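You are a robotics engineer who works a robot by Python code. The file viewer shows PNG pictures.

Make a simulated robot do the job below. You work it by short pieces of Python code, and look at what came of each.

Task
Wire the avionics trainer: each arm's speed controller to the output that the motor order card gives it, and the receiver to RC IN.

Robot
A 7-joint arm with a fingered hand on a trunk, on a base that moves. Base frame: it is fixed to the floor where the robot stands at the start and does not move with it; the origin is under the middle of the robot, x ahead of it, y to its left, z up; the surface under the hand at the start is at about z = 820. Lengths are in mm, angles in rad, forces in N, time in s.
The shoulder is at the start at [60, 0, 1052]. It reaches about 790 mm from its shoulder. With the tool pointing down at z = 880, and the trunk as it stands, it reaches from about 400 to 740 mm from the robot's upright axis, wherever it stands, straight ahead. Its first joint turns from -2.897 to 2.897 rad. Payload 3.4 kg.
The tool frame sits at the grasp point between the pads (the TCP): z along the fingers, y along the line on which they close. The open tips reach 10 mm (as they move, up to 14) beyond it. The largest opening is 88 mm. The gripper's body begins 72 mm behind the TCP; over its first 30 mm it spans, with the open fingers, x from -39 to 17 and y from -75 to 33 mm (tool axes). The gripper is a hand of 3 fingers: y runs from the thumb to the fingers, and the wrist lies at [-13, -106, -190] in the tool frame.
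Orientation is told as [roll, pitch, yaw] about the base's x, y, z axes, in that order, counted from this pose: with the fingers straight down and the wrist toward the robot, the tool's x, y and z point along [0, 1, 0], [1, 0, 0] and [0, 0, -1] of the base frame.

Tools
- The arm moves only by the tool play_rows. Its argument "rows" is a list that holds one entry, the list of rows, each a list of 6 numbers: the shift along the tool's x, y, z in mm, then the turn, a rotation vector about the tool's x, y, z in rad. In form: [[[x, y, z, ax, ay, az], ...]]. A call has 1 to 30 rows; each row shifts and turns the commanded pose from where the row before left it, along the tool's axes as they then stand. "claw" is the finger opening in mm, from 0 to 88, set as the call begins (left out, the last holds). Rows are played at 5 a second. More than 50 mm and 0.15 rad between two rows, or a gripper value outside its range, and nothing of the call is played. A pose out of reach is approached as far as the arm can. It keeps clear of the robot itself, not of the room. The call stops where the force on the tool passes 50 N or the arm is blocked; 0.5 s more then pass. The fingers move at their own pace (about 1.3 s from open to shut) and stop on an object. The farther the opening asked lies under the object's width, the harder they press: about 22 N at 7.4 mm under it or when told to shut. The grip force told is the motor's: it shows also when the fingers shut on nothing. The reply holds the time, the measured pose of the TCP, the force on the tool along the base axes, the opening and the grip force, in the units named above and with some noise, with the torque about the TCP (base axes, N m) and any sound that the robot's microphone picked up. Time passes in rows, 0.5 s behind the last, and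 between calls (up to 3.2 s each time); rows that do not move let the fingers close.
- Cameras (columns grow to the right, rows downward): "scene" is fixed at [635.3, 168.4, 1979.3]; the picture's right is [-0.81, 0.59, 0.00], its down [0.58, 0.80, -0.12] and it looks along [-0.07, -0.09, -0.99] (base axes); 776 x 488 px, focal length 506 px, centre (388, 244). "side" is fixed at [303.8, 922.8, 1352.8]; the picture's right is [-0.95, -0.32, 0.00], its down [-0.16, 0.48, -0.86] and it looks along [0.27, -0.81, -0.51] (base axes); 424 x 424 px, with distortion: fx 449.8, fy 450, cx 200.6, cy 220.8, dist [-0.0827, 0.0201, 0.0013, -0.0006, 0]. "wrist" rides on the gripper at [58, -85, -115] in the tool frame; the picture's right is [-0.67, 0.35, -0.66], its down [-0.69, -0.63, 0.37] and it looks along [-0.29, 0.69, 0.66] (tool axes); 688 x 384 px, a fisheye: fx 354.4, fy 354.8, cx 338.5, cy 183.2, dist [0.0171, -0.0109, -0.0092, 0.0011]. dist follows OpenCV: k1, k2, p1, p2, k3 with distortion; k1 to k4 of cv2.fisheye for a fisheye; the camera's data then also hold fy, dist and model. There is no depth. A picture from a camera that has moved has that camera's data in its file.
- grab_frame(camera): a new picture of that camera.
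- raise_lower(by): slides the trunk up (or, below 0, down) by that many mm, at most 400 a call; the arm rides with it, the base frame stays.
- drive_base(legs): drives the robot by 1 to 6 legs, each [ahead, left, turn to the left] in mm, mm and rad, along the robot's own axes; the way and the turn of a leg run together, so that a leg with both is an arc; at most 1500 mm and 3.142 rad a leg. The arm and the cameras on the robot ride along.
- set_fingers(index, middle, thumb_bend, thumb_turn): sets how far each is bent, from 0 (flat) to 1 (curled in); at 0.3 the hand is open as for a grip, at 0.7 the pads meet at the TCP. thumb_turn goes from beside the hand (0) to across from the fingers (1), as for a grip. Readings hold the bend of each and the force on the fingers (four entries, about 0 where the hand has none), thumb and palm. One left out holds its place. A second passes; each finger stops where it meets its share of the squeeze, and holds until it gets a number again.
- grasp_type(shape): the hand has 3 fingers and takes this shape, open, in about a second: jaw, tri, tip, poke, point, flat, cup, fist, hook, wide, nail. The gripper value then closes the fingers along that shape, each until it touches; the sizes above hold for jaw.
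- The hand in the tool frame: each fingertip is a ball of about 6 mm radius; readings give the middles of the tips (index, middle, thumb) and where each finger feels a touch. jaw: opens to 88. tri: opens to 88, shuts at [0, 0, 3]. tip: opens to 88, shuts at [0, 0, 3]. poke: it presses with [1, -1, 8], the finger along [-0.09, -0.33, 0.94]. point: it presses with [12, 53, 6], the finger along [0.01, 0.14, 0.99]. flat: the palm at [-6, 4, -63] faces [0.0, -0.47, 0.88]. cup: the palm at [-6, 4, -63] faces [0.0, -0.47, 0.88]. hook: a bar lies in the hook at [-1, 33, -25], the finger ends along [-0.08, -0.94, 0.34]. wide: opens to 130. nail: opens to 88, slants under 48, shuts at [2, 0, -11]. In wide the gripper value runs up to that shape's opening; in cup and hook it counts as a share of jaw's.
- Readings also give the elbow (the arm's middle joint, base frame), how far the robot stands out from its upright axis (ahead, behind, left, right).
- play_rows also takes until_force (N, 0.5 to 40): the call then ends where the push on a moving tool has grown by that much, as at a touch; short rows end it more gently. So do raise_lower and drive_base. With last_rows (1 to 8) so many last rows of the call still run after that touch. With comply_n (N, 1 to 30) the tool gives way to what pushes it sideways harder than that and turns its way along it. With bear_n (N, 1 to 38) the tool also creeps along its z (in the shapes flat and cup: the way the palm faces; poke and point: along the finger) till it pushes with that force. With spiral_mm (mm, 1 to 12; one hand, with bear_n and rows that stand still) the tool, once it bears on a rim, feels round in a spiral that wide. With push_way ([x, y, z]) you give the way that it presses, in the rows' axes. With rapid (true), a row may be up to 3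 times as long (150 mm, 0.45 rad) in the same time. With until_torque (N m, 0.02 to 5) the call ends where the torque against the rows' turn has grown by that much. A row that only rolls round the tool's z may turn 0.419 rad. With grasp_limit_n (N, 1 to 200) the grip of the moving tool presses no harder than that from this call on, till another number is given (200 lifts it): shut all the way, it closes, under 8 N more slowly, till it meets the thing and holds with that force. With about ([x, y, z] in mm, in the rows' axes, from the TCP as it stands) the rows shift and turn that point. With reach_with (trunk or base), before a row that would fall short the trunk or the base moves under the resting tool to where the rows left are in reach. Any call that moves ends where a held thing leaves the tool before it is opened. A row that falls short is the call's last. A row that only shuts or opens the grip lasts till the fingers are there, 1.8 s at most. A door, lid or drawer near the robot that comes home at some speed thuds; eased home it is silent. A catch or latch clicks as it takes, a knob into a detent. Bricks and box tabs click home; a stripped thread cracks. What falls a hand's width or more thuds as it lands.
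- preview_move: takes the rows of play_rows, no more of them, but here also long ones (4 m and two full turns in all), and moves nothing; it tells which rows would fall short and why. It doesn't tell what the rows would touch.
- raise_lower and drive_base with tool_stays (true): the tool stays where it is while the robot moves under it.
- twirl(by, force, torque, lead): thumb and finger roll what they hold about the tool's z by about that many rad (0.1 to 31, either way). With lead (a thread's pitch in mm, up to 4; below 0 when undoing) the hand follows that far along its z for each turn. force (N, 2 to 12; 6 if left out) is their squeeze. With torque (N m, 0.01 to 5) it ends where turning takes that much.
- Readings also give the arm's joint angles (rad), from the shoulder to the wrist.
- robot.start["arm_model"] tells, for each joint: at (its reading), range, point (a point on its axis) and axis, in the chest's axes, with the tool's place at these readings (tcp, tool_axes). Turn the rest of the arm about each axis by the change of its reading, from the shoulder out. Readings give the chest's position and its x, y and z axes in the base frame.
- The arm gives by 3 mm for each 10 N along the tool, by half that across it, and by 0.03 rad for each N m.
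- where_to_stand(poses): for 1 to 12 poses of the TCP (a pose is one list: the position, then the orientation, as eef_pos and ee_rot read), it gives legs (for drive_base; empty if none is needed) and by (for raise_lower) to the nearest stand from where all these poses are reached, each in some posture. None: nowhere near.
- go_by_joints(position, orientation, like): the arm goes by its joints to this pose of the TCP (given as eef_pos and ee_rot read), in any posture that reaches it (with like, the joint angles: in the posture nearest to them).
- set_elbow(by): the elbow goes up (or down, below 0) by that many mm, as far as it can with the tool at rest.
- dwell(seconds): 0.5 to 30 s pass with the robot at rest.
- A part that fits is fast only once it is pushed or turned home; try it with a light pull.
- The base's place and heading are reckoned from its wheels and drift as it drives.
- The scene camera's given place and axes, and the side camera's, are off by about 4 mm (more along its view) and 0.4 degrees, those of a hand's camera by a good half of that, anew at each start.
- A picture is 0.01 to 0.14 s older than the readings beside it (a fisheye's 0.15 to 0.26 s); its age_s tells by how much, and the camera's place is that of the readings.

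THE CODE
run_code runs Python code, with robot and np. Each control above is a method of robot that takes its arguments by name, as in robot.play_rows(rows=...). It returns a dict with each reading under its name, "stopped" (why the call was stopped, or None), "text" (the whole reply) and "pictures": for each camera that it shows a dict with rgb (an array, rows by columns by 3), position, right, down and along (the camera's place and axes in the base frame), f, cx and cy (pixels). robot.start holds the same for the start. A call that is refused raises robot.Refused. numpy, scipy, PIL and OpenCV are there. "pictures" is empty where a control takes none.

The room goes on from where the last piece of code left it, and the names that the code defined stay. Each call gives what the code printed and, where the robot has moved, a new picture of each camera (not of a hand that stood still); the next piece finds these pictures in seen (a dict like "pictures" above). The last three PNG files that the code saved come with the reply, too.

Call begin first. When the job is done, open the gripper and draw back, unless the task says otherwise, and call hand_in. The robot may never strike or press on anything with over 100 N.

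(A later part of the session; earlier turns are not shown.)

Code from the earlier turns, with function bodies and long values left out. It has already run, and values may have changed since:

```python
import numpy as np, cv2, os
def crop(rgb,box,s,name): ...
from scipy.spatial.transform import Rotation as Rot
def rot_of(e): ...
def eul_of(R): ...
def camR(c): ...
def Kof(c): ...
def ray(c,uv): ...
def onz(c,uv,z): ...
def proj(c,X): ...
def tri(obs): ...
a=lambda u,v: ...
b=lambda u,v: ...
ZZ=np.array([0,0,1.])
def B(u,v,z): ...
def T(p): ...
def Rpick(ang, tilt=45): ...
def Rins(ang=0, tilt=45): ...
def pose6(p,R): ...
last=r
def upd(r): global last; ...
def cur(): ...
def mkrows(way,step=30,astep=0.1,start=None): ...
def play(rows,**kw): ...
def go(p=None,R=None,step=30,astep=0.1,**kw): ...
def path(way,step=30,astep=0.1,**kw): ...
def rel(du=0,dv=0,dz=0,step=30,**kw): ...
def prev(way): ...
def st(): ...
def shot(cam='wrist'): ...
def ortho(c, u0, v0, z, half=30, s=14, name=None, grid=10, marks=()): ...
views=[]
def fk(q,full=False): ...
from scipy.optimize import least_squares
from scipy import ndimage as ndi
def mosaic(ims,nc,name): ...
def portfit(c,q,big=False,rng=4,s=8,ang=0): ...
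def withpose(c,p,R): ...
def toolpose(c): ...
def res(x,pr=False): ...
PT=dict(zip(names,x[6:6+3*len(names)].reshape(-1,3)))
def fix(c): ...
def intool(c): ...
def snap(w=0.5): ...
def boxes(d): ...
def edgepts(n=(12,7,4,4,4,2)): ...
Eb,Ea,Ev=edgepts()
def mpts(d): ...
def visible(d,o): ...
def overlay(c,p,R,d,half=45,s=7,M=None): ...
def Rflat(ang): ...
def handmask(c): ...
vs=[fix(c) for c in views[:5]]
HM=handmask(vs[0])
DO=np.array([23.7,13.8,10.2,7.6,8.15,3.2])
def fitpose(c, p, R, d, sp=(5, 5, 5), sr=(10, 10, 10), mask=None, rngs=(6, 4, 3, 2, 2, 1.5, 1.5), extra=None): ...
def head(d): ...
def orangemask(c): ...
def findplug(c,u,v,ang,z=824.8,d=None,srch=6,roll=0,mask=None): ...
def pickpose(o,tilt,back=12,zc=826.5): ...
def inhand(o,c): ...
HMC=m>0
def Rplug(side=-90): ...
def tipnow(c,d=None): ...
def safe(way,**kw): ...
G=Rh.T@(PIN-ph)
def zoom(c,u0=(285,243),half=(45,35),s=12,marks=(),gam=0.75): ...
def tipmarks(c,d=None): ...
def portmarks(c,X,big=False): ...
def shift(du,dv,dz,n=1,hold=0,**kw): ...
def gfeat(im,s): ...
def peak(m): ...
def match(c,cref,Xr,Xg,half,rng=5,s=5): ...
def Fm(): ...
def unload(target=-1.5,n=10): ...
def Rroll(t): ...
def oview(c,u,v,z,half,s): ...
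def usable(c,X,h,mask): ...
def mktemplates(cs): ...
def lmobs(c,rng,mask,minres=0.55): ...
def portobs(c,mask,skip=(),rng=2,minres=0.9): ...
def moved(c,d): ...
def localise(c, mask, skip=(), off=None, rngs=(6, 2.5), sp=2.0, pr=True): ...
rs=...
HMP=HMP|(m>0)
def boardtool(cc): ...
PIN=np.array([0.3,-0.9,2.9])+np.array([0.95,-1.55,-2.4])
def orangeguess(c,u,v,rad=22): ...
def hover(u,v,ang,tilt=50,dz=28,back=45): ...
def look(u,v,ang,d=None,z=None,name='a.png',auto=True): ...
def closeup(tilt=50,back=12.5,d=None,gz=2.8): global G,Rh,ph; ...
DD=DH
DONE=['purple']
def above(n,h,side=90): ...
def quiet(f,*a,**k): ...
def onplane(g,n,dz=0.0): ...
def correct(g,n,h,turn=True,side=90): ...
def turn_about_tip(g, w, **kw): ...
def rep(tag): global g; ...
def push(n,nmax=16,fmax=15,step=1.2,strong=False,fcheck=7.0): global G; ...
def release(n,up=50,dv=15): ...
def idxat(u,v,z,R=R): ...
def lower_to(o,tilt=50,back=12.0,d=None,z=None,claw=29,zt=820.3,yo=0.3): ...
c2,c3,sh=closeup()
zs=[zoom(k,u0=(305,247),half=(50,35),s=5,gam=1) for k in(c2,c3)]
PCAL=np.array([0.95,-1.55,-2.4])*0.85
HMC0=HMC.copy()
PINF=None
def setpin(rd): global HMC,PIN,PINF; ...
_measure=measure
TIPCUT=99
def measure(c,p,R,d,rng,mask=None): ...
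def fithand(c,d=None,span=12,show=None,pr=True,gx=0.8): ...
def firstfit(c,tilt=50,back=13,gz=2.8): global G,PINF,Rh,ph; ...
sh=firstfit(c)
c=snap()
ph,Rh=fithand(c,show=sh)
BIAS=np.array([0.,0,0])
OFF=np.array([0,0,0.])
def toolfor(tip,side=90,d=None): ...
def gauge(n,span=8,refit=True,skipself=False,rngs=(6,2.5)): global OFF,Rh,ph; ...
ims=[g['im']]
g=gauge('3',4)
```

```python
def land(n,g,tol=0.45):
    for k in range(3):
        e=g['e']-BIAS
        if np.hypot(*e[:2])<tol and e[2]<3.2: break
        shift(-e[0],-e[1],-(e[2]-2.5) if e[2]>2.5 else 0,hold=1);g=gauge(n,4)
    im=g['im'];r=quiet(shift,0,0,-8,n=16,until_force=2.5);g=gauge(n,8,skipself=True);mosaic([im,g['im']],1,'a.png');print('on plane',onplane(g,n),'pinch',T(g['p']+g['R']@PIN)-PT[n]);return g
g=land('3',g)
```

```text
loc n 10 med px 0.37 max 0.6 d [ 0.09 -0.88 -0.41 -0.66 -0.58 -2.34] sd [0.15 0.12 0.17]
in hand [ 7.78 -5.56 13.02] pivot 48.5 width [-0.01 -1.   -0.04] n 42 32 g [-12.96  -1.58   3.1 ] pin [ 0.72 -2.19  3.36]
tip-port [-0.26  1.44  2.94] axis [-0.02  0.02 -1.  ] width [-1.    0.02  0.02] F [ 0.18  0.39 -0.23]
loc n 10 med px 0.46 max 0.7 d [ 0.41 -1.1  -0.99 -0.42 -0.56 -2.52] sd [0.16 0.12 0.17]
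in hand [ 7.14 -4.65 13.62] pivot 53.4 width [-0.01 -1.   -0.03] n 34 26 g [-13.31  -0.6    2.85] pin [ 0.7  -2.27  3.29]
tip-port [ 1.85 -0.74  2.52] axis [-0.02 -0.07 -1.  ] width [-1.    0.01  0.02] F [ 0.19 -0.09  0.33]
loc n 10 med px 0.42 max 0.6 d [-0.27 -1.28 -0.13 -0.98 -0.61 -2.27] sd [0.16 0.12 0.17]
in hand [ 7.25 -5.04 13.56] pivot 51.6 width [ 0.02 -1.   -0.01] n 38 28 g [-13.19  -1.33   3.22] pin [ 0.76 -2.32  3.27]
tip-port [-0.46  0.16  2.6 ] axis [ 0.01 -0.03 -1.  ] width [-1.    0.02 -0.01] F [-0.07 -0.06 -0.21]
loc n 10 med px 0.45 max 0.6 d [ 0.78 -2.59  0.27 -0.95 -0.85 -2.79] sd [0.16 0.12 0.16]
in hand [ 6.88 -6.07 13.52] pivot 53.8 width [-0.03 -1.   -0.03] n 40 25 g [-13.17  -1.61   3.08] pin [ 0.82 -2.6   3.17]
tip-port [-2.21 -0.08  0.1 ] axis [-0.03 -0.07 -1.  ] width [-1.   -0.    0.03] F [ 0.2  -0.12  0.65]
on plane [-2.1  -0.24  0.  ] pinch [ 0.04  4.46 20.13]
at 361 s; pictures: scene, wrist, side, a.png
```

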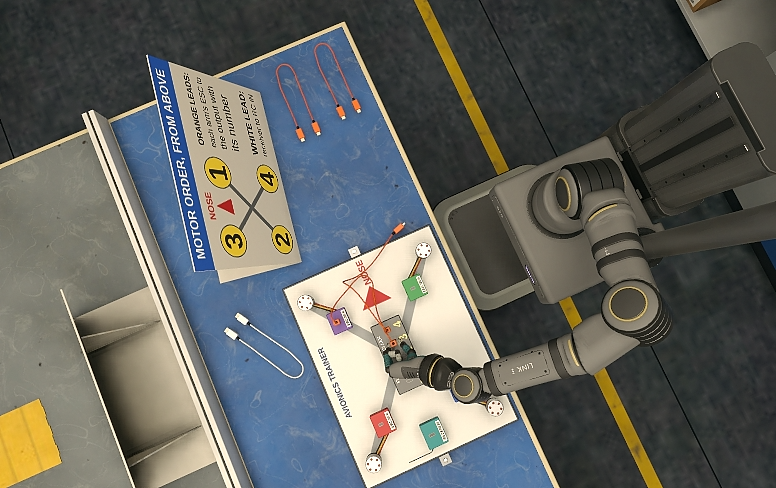

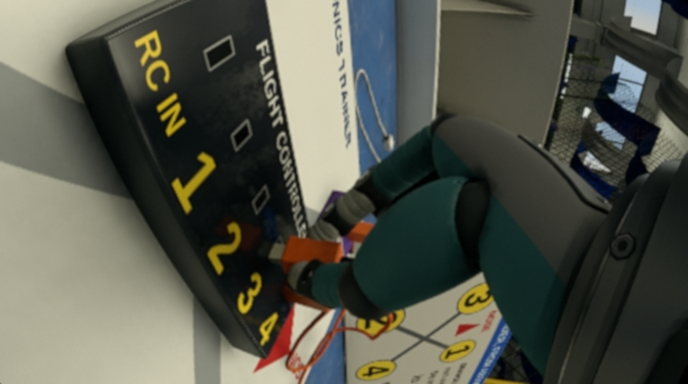

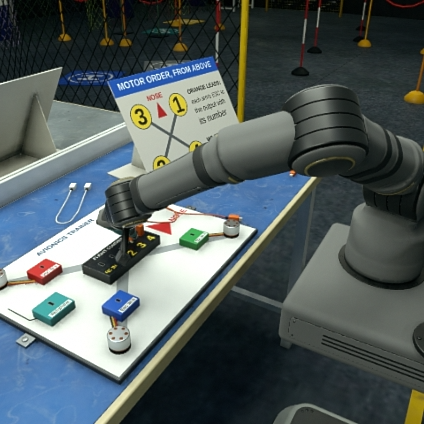

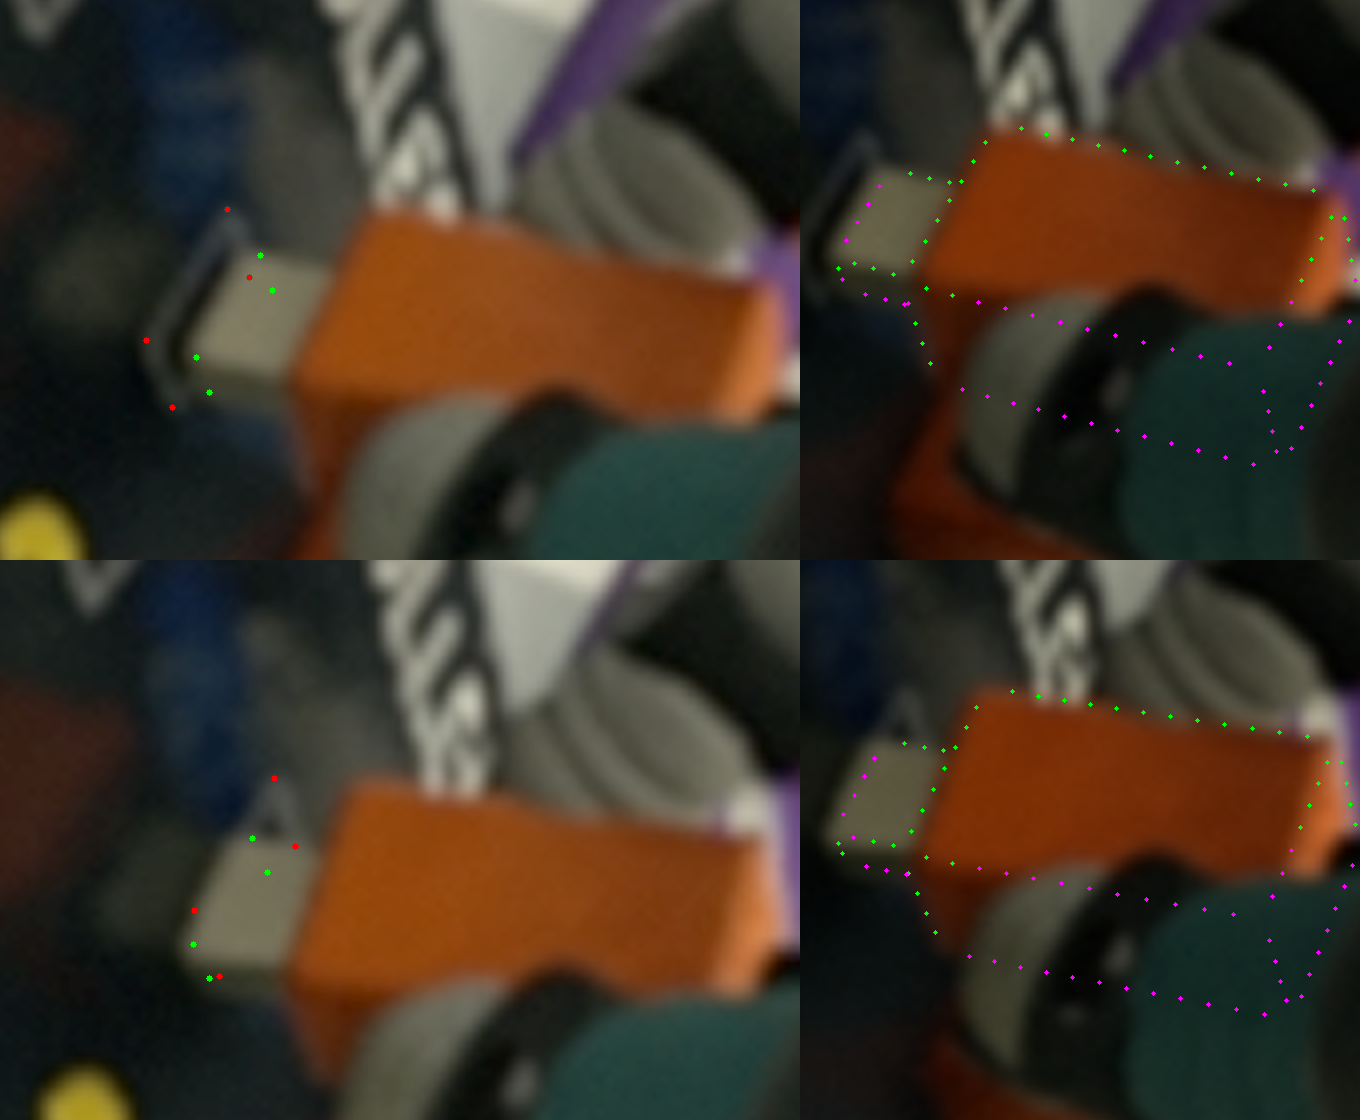

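```python
ctouch=g['c'];shift(0,0,2.5,n=2)
GAM=1.0
def _measure(c,p,R,d,rng,mask=None):
    X=mpts(d)@R.T+p;vis=visible(d,R.T@(c['position']-p));uv=proj(c,X);t=proj(c,X+R.T[Ea]*0.3)-uv;t/=np.linalg.norm(t,axis=1)[:,None]+1e-9;n=np.c_[-t[:,1],t[:,0]]
    s=np.arange(-rng-.5,rng+.51,.25);key=('lin',GAM)
    cache=c.setdefault('cache',{})
    if key not in cache or cache[key][0] is not c['rgb']:
        im=(c['rgb'].astype(np.float32)/255)**GAM;cache[key]=(c['rgb'],[ndi.spline_filter(im[...,j],3) for j in range(3)])
    sp=cache[key][1];pr=0
    for k in(-.7,0,.7):
        g=(uv[:,None]+n[:,None]*s[None,:,None]+k*t[:,None]).astype(np.float32)
        pr=pr+np.stack([ndi.map_coordinates(sp[j],[g[...,1],g[...,0]],order=3,mode='nearest',prefilter=False) for j in range(3)],-1)/3
    G_=np.linalg.norm(pr[:,4:]-pr[:,:-4],axis=2);ss=s[2:-2];pg=np.clip(pr,1e-4,9)**(1/GAM);Gg=np.linalg.norm(pg[:,4:]-pg[:,:-4],axis=2)
    j=(Gg*np.exp(-.5*(ss/(rng*1.2))**2)).argmax(1);ar=np.arange(len(j))
    for _ in range(6):
        j=np.clip(j,1,len(ss)-2);j=j+np.stack([G_[ar,j-1],G_[ar,j],G_[ar,j+1]],1).argmax(1)-1
    ok=vis&(j>0)&(j<len(ss)-1);j=np.clip(j,1,len(ss)-2)
    a_,b_,c2=G_[ar,j-1],G_[ar,j],G_[ar,j+1];off=ss[j]+.25*np.clip(.5*(a_-c2)/(a_-2*b_+c2-1e-9),-1,1)
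    ok&=(Gg[ar,j]>0.04)&(uv[:,0]>3)&(uv[:,0]<684)&(uv[:,1]>3)&(uv[:,1]<380)
    if mask is not None: ok&=~mask[np.clip(uv[:,1].round().astype(int),0,383),np.clip(uv[:,0].round().astype(int),0,687)]
    return uv+n*off[:,None],n,ok
for GAM in(1.0,1.6,2.2):
    pl=[np.array([554.27,101.6,824.8,82.2]),np.array([594.39,96.08,824.8,82.2])];d=DO.copy();dv=np.zeros((5,3))
    for it,rng in enumerate([4,3,2,2,2,2]):
        Ms={(i,k):measure(c_,B(*q[:3])+dv[i],Rflat(q[3]),d,rng,HM) for i,c_ in enumerate(vs) for k,q in enumerate(pl)}
        def rs(x):
            dd=x[:6];D_=x[14:].reshape(5,3);o=[(dd-DO)/3,D_.ravel()/0.5];E=[]
            for (i,k),(uv,n,ok) in Ms.items():
                q=x[6+4*k:10+4*k];e=((proj(vs[i],mpts(dd)@Rflat(q[3]).T+B(*q[:3])+D_[i])-uv)*n).sum(1)[ok];E.append(e);o.append(np.sign(e)*np.sqrt(np.log1p((e/(rng/4))**2)))
            rs.e=np.concatenate(E);return np.concatenate(o)
        so=least_squares(rs,np.r_[d,pl[0],pl[1],dv.ravel()]);d=so.x[:6];pl=[so.x[6:10],so.x[10:14]];dv=so.x[14:].reshape(5,3)
    print(GAM,d,pl[0],len(rs.e),np.median(np.abs(rs.e)),np.percentile(np.abs(rs.e),85))
GAM=1.0
mosaic([zoom(ctouch,u0=(295,252),half=(35,25),s=16,gam=0.6)],1,'a.png')
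```

```text
1.0 [23.52 13.66 10.47  7.66  8.09  3.07] [554.28 101.56 824.79  82.1 ] 668 0.20283388923795517 0.7092134930571746
1.6 [23.35 13.41 11.17  7.43  7.91  3.93] [554.3  101.72 824.27  82.18] 658 0.15352435995419633 0.4949137387217687
2.2 [23.33 13.19 11.64  7.18  7.75  4.72] [554.29 101.88 823.86  82.49] 647 0.169840951468417 0.508462117084059
at 362 s; pictures: scene, wrist, side, a.png
```

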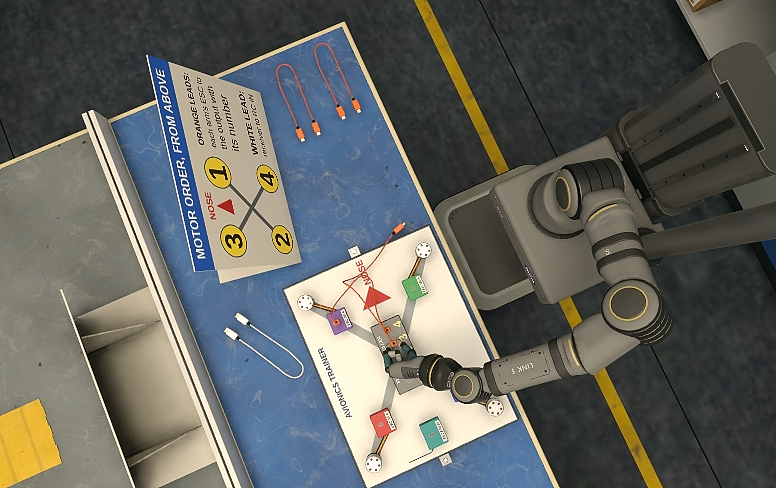

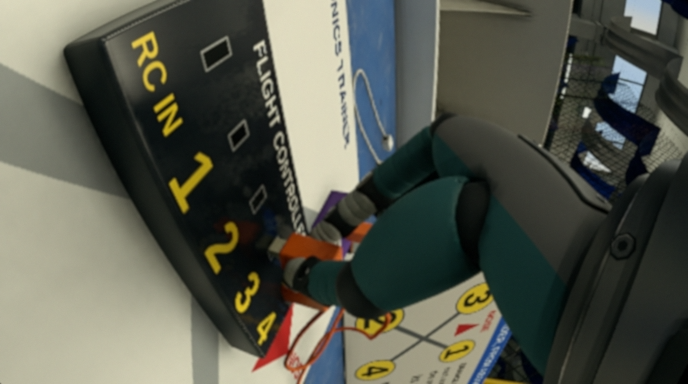

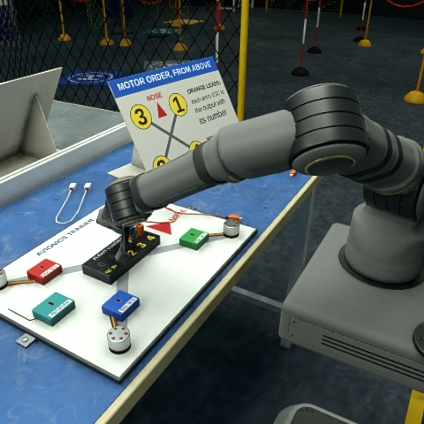

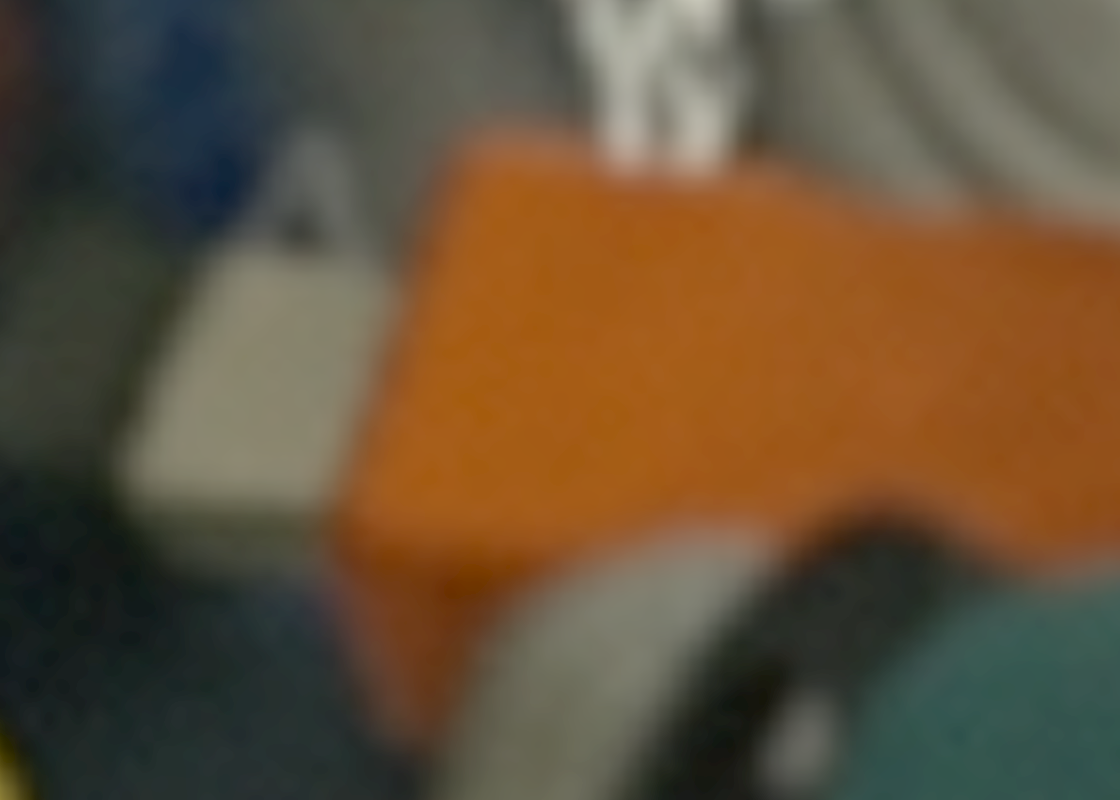

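```python
GAM=1.6;ph_s,Rh_s,G_s,PINF_s=ph.copy(),Rh.copy(),G.copy(),PINF.copy()
sel=[c_ for c_ in views if c_['rd']['grasp_force']>8 and c_['rd']['grasp_force']<12 and abs(T(c_['rd'].get('mean force',c_['rd']['force']))[2])<0.7]
sel=[c_ for c_ in sel if not(208.5<c_['rd']['clock']<211.5 or 333<c_['rd']['clock']<336.5)]
print([c_['rd']['clock'] for c_ in sel])
DD=np.array([23.4,13.5,10.8,7.5,7.95,3.6]);PS=[]
for c_ in sel:
    t=c_['rd']['clock'];G=np.array([-12.1 if t<170 else -14.2 if t<300 else -13.1,-0.7,2.6]);PINF=None
    a=np.radians(48);Rh=np.array([[np.cos(a),0,np.sin(a)],[0,-1,0],[np.sin(a),0,-np.cos(a)]]).T
    p1,R1=fithand(c_,span=4,pr=False);PS.append([intool(c_),p1,R1,HMC.copy(),PIN.copy()])
d=DD.copy()
for it,rng in enumerate([3,2.5,2,2]):
    Ms=[measure(ci,p1,R1,d,rng,mk) for ci,p1,R1,mk,_ in PS]
    def rs(x):
        dd=x[:6];o=[(dd-DD)/[.03,.1,1,1,1,1]];E=[];mp=mpts(dd)
        for k,((ci,p1,R1,mk,pin),(uv,n,ok)) in enumerate(zip(PS,Ms)):
            y=x[6+6*k:12+6*k];RR=R1@Rot.from_rotvec(y[3:]/30).as_matrix();e=((proj(ci,mp@RR.T+p1+y[:3])-uv)*n).sum(1)[ok];E.append(e)
            o+=[np.sign(e)*np.sqrt(np.log1p((e/(rng/4))**2)),RR[[0,2],1]/np.radians(2),y[:3]/3]
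        rs.e=np.concatenate(E);return np.concatenate(o)
    so=least_squares(rs,np.r_[d,np.zeros(6*len(PS))],max_nfev=10);rs(so.x);d=so.x[:6]
    for k,q in enumerate(PS): y=so.x[6+6*k:12+6*k];q[1]=q[1]+y[:3];q[2]=q[2]@Rot.from_rotvec(y[3:]/30).as_matrix()
    print(d,len(rs.e),np.median(np.abs(rs.e)),np.percentile(np.abs(rs.e),85))
for c_,q in zip(sel,PS): print(c_['rd']['clock'],'g',q[2].T@(q[4]-q[1]),'pivot %.1f'%np.degrees(np.arctan2(q[2][2,0],q[2][0,0])),q[2][[0,2],1])
ph,Rh,G,PINF=ph_s,Rh_s,G_s,PINF_s
mosaic([overlay(*PS[k][:3],d,40,6,Ms[k]) for k in np.linspace(0,len(PS)-1,9).astype(int)],3,'a.png')
```

```text
[87.8, 94.1, 105.8, 116.4, 117.7, 119.5, 120.5, 126.6, 208.3, 211.8, 213.3, 214.6, 226.0, 228.1, 229.1, 237.0, 238.2, 240.1, 330.4, 332.2, 337.0, 346.6, 351.1, 352.9, 354.8, 355.8, 356.8, 357.8, 360.9]
[23.38 13.17 11.52  7.71  7.89  3.94] 1319 0.2660709329686648 0.7914720000158098
[23.4  13.18 11.72  7.82  7.93  3.92] 1337 0.24703594854965397 0.7248702296218766
[23.41 13.18 11.75  7.85  7.94  3.92] 1333 0.2214518800383498 0.685316976191591
[23.41 13.19 11.76  7.86  7.94  3.92] 1335 0.2263574888900067 0.6820964890930042
87.8 g [-13.66   1.55   5.82] pivot 51.2 [-0.05 -0.02]
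94.1 g [-13.07   1.68   5.84] pivot 50.5 [-0.02 -0.  ]
105.8 g [-12.25   0.65   5.19] pivot 48.3 [-0.04  0.02]
116.4 g [-11.57   0.19   3.72] pivot 40.6 [ 0.   -0.05]
117.7 g [-13.11   1.72   5.64] pivot 46.3 [0.02 0.01]
119.5 g [-12.47   1.4    5.77] pivot 45.9 [0.01 0.  ]
120.5 g [-12.05   0.57   5.24] pivot 46.0 [0.01 0.01]
126.6 g [-12.58   0.62   4.69] pivot 46.4 [0.07 0.  ]
208.3 g [-15.01   0.01   5.79] pivot 51.6 [-0.03  0.01]
211.8 g [-15.36   0.24   6.31] pivot 50.9 [-0.01  0.01]
213.3 g [-16.07   1.31   7.03] pivot 50.4 [-0.01 -0.  ]
214.6 g [-15.81   0.69   6.52] pivot 50.5 [0.02 0.01]
226.0 g [-15.76   0.92   6.52] pivot 49.5 [0.03 0.01]
228.1 g [-15.57   1.22   6.44] pivot 49.0 [ 0.02 -0.01]
229.1 g [-15.76   0.58   6.43] pivot 49.1 [ 0.02 -0.  ]
237.0 g [-14.86   1.17   6.16] pivot 48.1 [ 0.04 -0.02]
238.2 g [-15.42   0.71   5.95] pivot 48.1 [ 0.04 -0.01]
240.1 g [-14.98   0.59   5.25] pivot 49.0 [ 0.01 -0.01]
330.4 g [-13.22   0.78   4.96] pivot 51.3 [-0.15 -0.05]
332.2 g [-14.11   0.85   6.02] pivot 48.1 [-0.01  0.  ]
337.0 g [-13.47   1.19   5.79] pivot 47.7 [-0.01 -0.  ]
346.6 g [-13.74   0.45   5.42] pivot 48.9 [-0.   -0.03]
351.1 g [-14.9    1.49   7.03] pivot 49.1 [ 0.01 -0.05]
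352.9 g [-14.24   1.17   6.32] pivot 49.7 [ 0.02 -0.05]
354.8 g [-14.41   0.28   6.28] pivot 50.1 [ 0.02 -0.04]
355.8 g [-14.06   0.35   5.76] pivot 50.4 [ 0.02 -0.04]
356.8 g [-14.29   0.25   5.51] pivot 50.8 [ 0.02 -0.03]
357.8 g [-13.6   -0.38   4.99] pivot 50.8 [ 0.03 -0.03]
360.9 g [-12.8   -1.49   3.26] pivot 53.6 [-0.05 -0.02]
at 362 s; pictures: a.png
```

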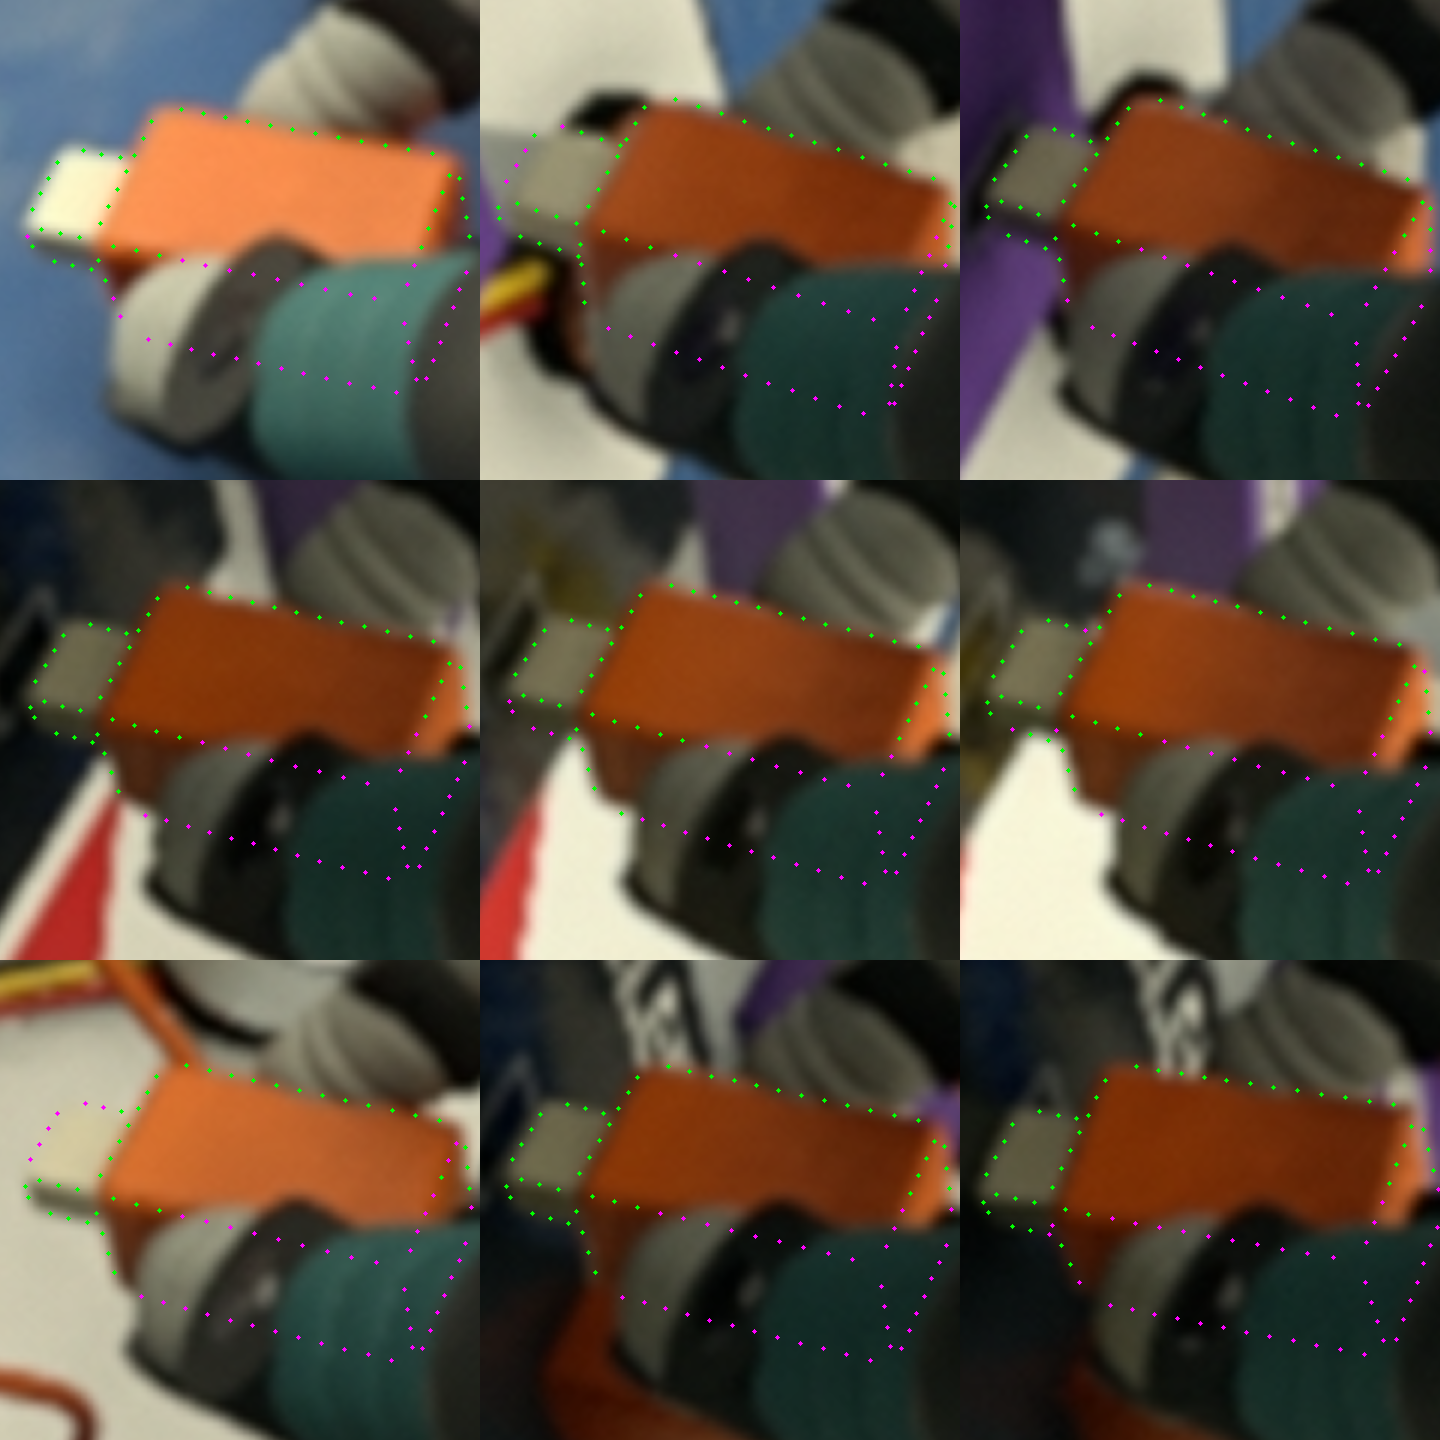

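```python
DH=d*0.975;DD=DH;print(DD);gy,gz=-1.1,3.0
for c_ in views:
    t=c_['rd']['clock']
    if t in(124.3,129.7,134.8,138.8,141.6) or 218<t<224 or 231<t<235 or 243<t<254 or 271<t<282 or 357<t<362:
        n='purple' if t<170 else '4' if t<300 else '3';G=np.array([-11.3 if t<170 else -13.5 if t<300 else -12.6,gy,gz]);PINF=None
        a=np.radians(48);Rh=np.array([[np.cos(a),0,np.sin(a)],[0,-1,0],[np.sin(a),0,-np.cos(a)]]).T
        TIPCUT=3 if (129<t<170 or 243<t<254) else 0.01 if 270<t<290 else 99
        cc,d_=localise(c_,HMP,('purple','4',n),off=(0,-1,0),pr=False);p,R=boardtool(cc);p1,R1=fithand(c_,span=4,pr=False,gx=1.5)
        print(t,'Fz %.1f'%T(c_['rd'].get('mean force',c_['rd']['force']))[2],'tip',T(p+R@(p1+R1[:,0]*DD[3]))-PT[n],'axis',T(R@R1[:,0])[:2],'g',R1.T@(PIN-p1))
TIPCUT=99;ph,Rh,PINF=ph_s,Rh_s,PINF_s;G=np.array([-12.6,gy,gz])
```

```text
[22.83 12.86 11.47  7.67  7.74  3.82]
124.3 Fz 0.9 tip [-2.9   3.38  0.01] axis [ 0.02 -0.04] g [-10.97  -0.39   2.71]
129.7 Fz 1.1 tip [ 0.51 -0.51 -1.26] axis [-0.01 -0.07] g [-10.93  -0.16   2.43]
134.8 Fz 2.8 tip [ 0.88 -0.74 -3.23] axis [0.02 0.08] g [-11.    -0.62   2.84]
138.8 Fz 5.3 tip [-0.76  1.66 -3.19] axis [0.05 0.1 ] g [-10.29  -1.08   3.13]
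141.6 Fz 7.5 tip [ 0.32  0.21 -3.64] axis [0.05 0.06] g [-9.64 -0.75  2.96]
218.5 Fz 0.7 tip [-0.6  -0.57 -0.49] axis [0.03 0.03] g [-13.28  -1.65   3.27]
220.1 Fz 1.0 tip [-0.54 -0.72 -0.42] axis [0.   0.01] g [-13.47  -1.94   3.37]
221.7 Fz 3.2 tip [-0.87 -0.1  -0.46] axis [0.01 0.03] g [-13.56  -1.55   3.25]
223.3 Fz 6.6 tip [-0.63 -0.15 -0.97] axis [0.   0.08] g [-12.7   -1.88   3.38]
231.7 Fz 1.8 tip [ 1.04 -2.52  0.24] axis [ 0.04 -0.04] g [-13.73  -1.63   3.28]
233.2 Fz 2.8 tip [ 0.68 -2.07  0.57] axis [ 0.02 -0.07] g [-13.48  -1.69   3.2 ]
243.8 Fz 1.0 tip [-0.63  0.25 -0.54] axis [ 0.02 -0.06] g [-13.77  -1.27   2.97]
245.9 Fz 1.5 tip [-0.35 -0.09 -0.54] axis [-0.01  0.  ] g [-13.49  -1.46   3.05]
247.5 Fz 3.5 tip [-0.   -0.41 -0.71] axis [0.01 0.  ] g [-13.78  -1.59   3.26]
249.4 Fz 4.3 tip [-0.06 -0.26 -0.83] axis [ 0.01 -0.02] g [-12.83  -1.66   3.28]
251.3 Fz 4.0 tip [-0.28 -0.18 -0.92] axis [0.03 0.  ] g [-12.96  -1.55   3.22]
253.3 Fz 6.8 tip [-0.04 -0.34 -1.13] axis [ 0.   -0.01] g [-12.56  -1.54   3.21]
253.8 Fz 6.6 tip [ 0.16 -0.89 -1.22] axis [ 0.01 -0.03] g [-12.76  -1.69   3.16]
273.3 Fz 7.4 tip [ 0.31 -0.16 -2.75] axis [0.02 0.01] g [-12.27  -0.91   2.99]
275.3 Fz 8.0 tip [ 0.34 -0.22 -2.92] axis [0.   0.01] g [-12.2   -1.01   2.88]
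276.9 Fz 10.2 tip [ 0.97 -0.78 -3.36] axis [ 0.01 -0.01] g [-12.52  -0.88   2.85]
278.5 Fz 7.4 tip [ 0.36 -0.19 -5.71] axis [ 0.   -0.02] g [-11.92  -1.45   3.3 ]
280.1 Fz 8.8 tip [ 0.15  0.14 -5.91] axis [ 0.01 -0.01] g [-11.92  -1.28   3.23]
357.8 Fz -0.2 tip [-1.17  0.9   2.66] axis [-0.01 -0.01] g [-12.52  -1.65   3.13]
360.9 Fz 0.7 tip [-2.94  0.24  0.17] axis [-0.04 -0.07] g [-12.72  -1.49   2.98]
at 362 s; pictures: none, as the robot has not moved
```

```python
def firstfit(c,tilt=50,back=13,gz=3.0,gy=-1.2):
    global ph,Rh,G,PINF
    t=np.radians(tilt);Rh=np.array([[np.cos(t),0,np.sin(t)],[0,-1,0],[np.sin(t),0,-np.cos(t)]]).T;G=np.array([-back,gy,gz]);PINF=None;sh=[]
    for k in range(2):
        p1,R1=fithand(c,span=4,pr=False,gx=3);G[0]=(R1.T@(PIN-p1))[0]
    ph,Rh=fithand(c,span=4,show=sh);return sh
BIAS=np.array([0.15,-0.15,0])
def land(n,g,tol=0.5):
    global TIPCUT
    for k in range(5):
        e=g['e']-BIAS
        if np.hypot(*e[:2])<tol and e[2]<1.8: break
        shift(-e[0]*.85,-e[1]*.85,-(e[2]-1.2) if abs(e[2]-1.2)>0.4 else 0,hold=1);g=quiet(gauge,n,4,skipself=e[2]<3);print('  tip',g['e'],'axis',g['ax'][:2])
    im=g['im'];r=quiet(shift,0,0,-6,n=12,until_force=2.2);TIPCUT=6;g=gauge(n,4,skipself=True);TIPCUT=99;mosaic([im,g['im']],1,'a.png');print('pinch',T(g['p']+g['R']@PIN)-PT[n]);return g
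g=gauge('3',8)
if np.hypot(*g['ax'][:2])>0.03: correct(g,'3',2.5);g=gauge('3',4)
g=land('3',g)
```

```text
loc n 10 med px 0.43 max 0.6 d [ 0.79 -1.18  0.08 -1.1  -0.44 -2.47] sd [0.16 0.12 0.17]
in hand [ 8.3  -5.08 13.07] pivot 48.1 width [ 0.07 -1.    0.  ] n 44 31 g [-13.1   -1.43   3.16] pin [ 1.   -2.77  3.25]
tip-port [-0.86  2.03  1.38] axis [ 0.05  0.03 -1.  ] width [-1.    0.05 -0.05] F [ 0.09  0.14 -0.09]
loc n 10 med px 0.46 max 0.6 d [ 0.38 -0.94  0.14 -1.06 -0.73 -3.  ] sd [0.16 0.12 0.17]
in hand [ 8.09 -5.34 12.9 ] pivot 48.5 width [ 0.05 -1.    0.01] n 41 32 g [-12.72  -1.51   3.1 ] pin [ 1.11 -2.9   3.35]
tip-port [0.84 0.26 3.69] axis [ 0.02 -0.01 -1.  ] width [-1.    0.   -0.02] F [ 0.   -0.36  0.13]
  tip [ 0.34 -0.06  0.61] axis [ 0.01 -0.01]
loc n 10 med px 0.46 max 0.6 d [-0.05 -0.42 -0.74 -0.23 -0.52 -2.56] sd [0.15 0.11 0.16]
in hand [ 7.99 -5.24 12.3 ] pivot 46.7 width [ 0.03 -1.    0.  ] n 37 27 g [-12.16  -1.09   3.02] pin [ 1.02 -3.03  3.42]
tip-port [-0.4   0.17 -0.78] axis [ 0.    0.02 -1.  ] width [-1.   -0.01 -0.  ] F [ 0.35 -0.28  0.62]
pinch [ 0.66  2.72 19.11]
at 367 s; pictures: scene, wrist, side, a.png
```

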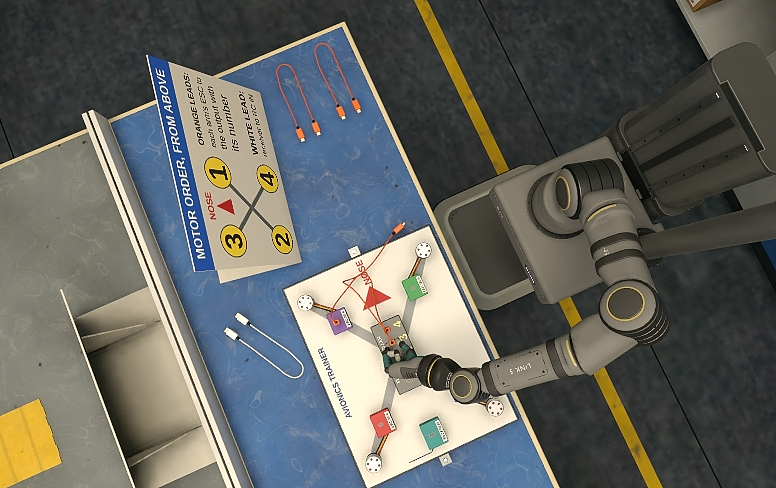

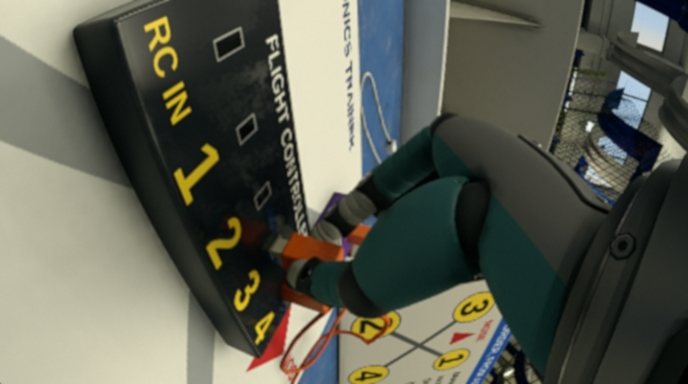

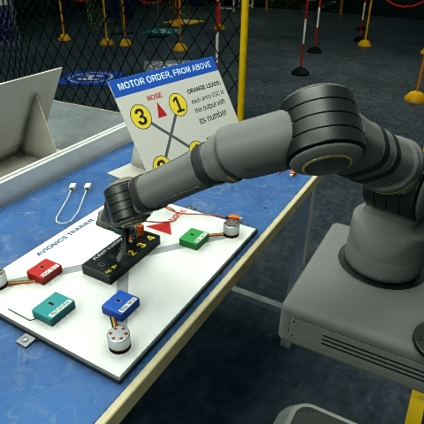

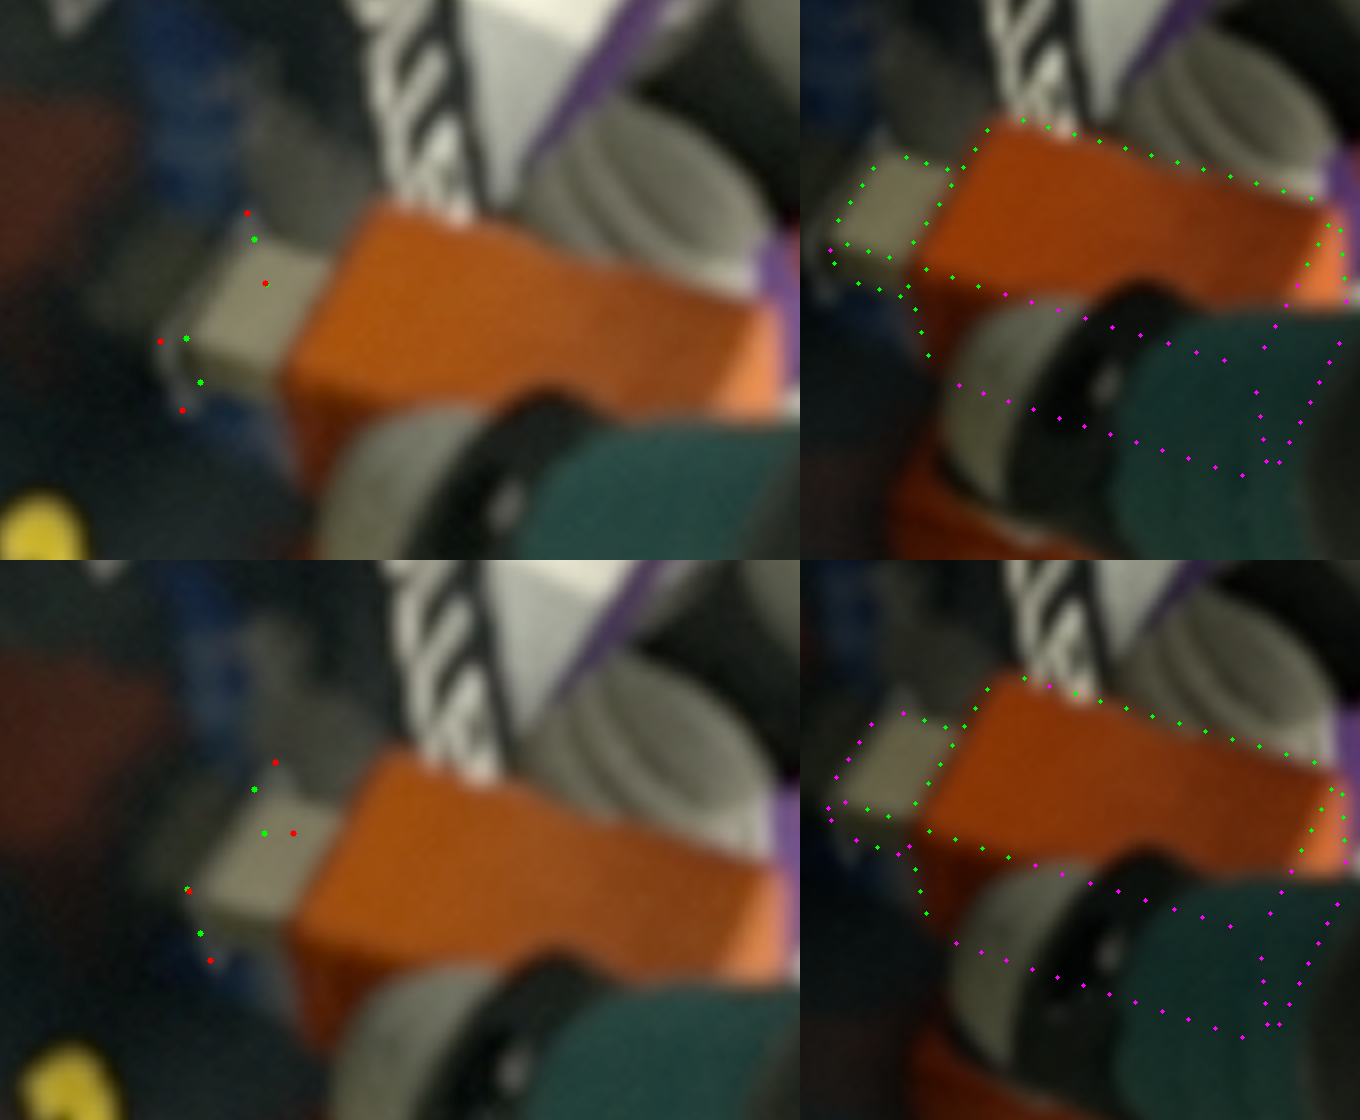

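```python
def wiggle(g,amp=1.0):
    R=cur()[1];rows=[];tip=ph+DD[3]*Rh[:,0];zt=R.T@ZZ
    pts=[(amp,0,.04),(0,amp,0),(-amp,0,-.04),(0,-amp,0),(amp,0,.03),(0,0,0)];p0,R0_=cur();way=[]
    for du,dv,a in pts:
        Q=Rot.from_rotvec(ZZ*a).as_matrix();t=p0+R0_@tip;way.append((t+Q@(p0-t)+B(du,dv,0),Q@R0_))
    return play(mkrows(way,0.9,0.03)+[[0]*6]*3)
def push(n,nmax=20,fmax=15.5,step=1.2,strong=False,fseat=12.5):
    global G,TIPCUT
    zs=[];snapped=False;nw=0;TIPCUT=3
    for k in range(nmax):
        r=shift(0,0,-step,n=2,hold=3);F=Fm();hd=r.get('heard')
        g=quiet(gauge,n,4,skipself=True);G[0]=0.5*G[0]+0.5*(Rh.T@(PIN-ph))[0];e=g['e']
        if e[2]<-2: TIPCUT=0.01
        print(k,'F',F,'tip',e,'axis',g['ax'][:2],'gx %.1f'%G[0],'grip',r['grasp_force'],hd or '');zs.append(zoom(g['c'],u0=(300,245),half=(45,32),s=5))
        if hd: snapped=True
        if snapped and F[2]>fseat: break
        if F[2]>fmax: break
        if not snapped and ((F[2]>2.5 and e[2]>-0.15) or np.hypot(*g['ax'][:2])>0.22): print('does not sink');break
        if not snapped and F[2]>4.5 and e[2]>-2.0:
            if nw>=3 and F[2]>8: print('stuck');break
            if np.hypot(*g['ax'][:2])>0.04: shift(*np.clip(g['ax'][:2]*15,-1.5,1.5),0,n=2)
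            r=wiggle(g);nw+=1;print('  rocked',Fm());snapped=snapped or bool(r.get('heard'));continue
        if not strong and F[2]>5.5: play([[0]*6],grasp_limit_n=17);strong=True
        L_=F[:2]-[0,0.1*F[2]]
        if np.hypot(*L_)>1.0: shift(*np.clip(L_*0.18,-.5,.5),0)
    TIPCUT=99;mosaic(zs[-12:],3,'a.png');return snapped
ok=push('3');print(ok)
```

```text
0 F [0.95 0.82 3.07] tip [-0.45 -0.28 -0.82] axis [-0.01  0.02] gx -12.1 grip 9.9 
1 F [1.1  1.29 4.2 ] tip [ 0.99 -1.73 -1.28] axis [-0.02 -0.01] gx -12.1 grip 10.1 
2 F [-0.21  0.59  5.3 ] tip [ 1.2  -1.3  -1.58] axis [-0.04 -0.05] gx -12.1 grip 10.4 
  rocked [0.39 0.61 3.59]
3 F [0.99 0.64 6.78] tip [ 0.19 -0.22 -2.75] axis [-0.02  0.  ] gx -12.1 grip 9.7 
4 F [0.67 0.54 5.74] tip [ 0.34 -0.23 -2.59] axis [-0.01 -0.01] gx -11.9 grip 16.6 
5 F [1.18 1.09 7.61] tip [ 0.48 -0.26 -2.79] axis [-0.02 -0.04] gx -11.5 grip 16.9 
6 F [0.39 0.96 8.48] tip [ 0.66 -0.69 -2.98] axis [-0.03 -0.05] gx -11.2 grip 16.8 
7 F [0.33 1.68 8.32] tip [ 0.68 -0.92 -4.85] axis [-0.03 -0.04] gx -11.1 grip 16.7 
8 F [0.12 1.13 7.32] tip [ 0.32 -0.5  -6.32] axis [-0.01 -0.04] gx -11.1 grip 17.0 
9 F [-0.13  1.42 11.02] tip [-0.16 -0.73 -6.33] axis [-0.02 -0.06] gx -11.0 grip 17.2 
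10 F [-0.11  1.3  13.12] tip [ 0.15 -0.21 -6.57] axis [ 0.   -0.03] gx -10.7 grip 16.7 
11 F [-0.12  1.22 15.16] tip [-0.18  0.42 -6.67] axis [ 0. -0.] gx -10.2 grip 17.1 
12 F [-1.8   2.12 17.52] tip [-0.74  0.82 -6.52] axis [-0.01  0.01] gx -9.5 grip 17.5 
False
at 394 s; pictures: scene, wrist, side, a.png
```

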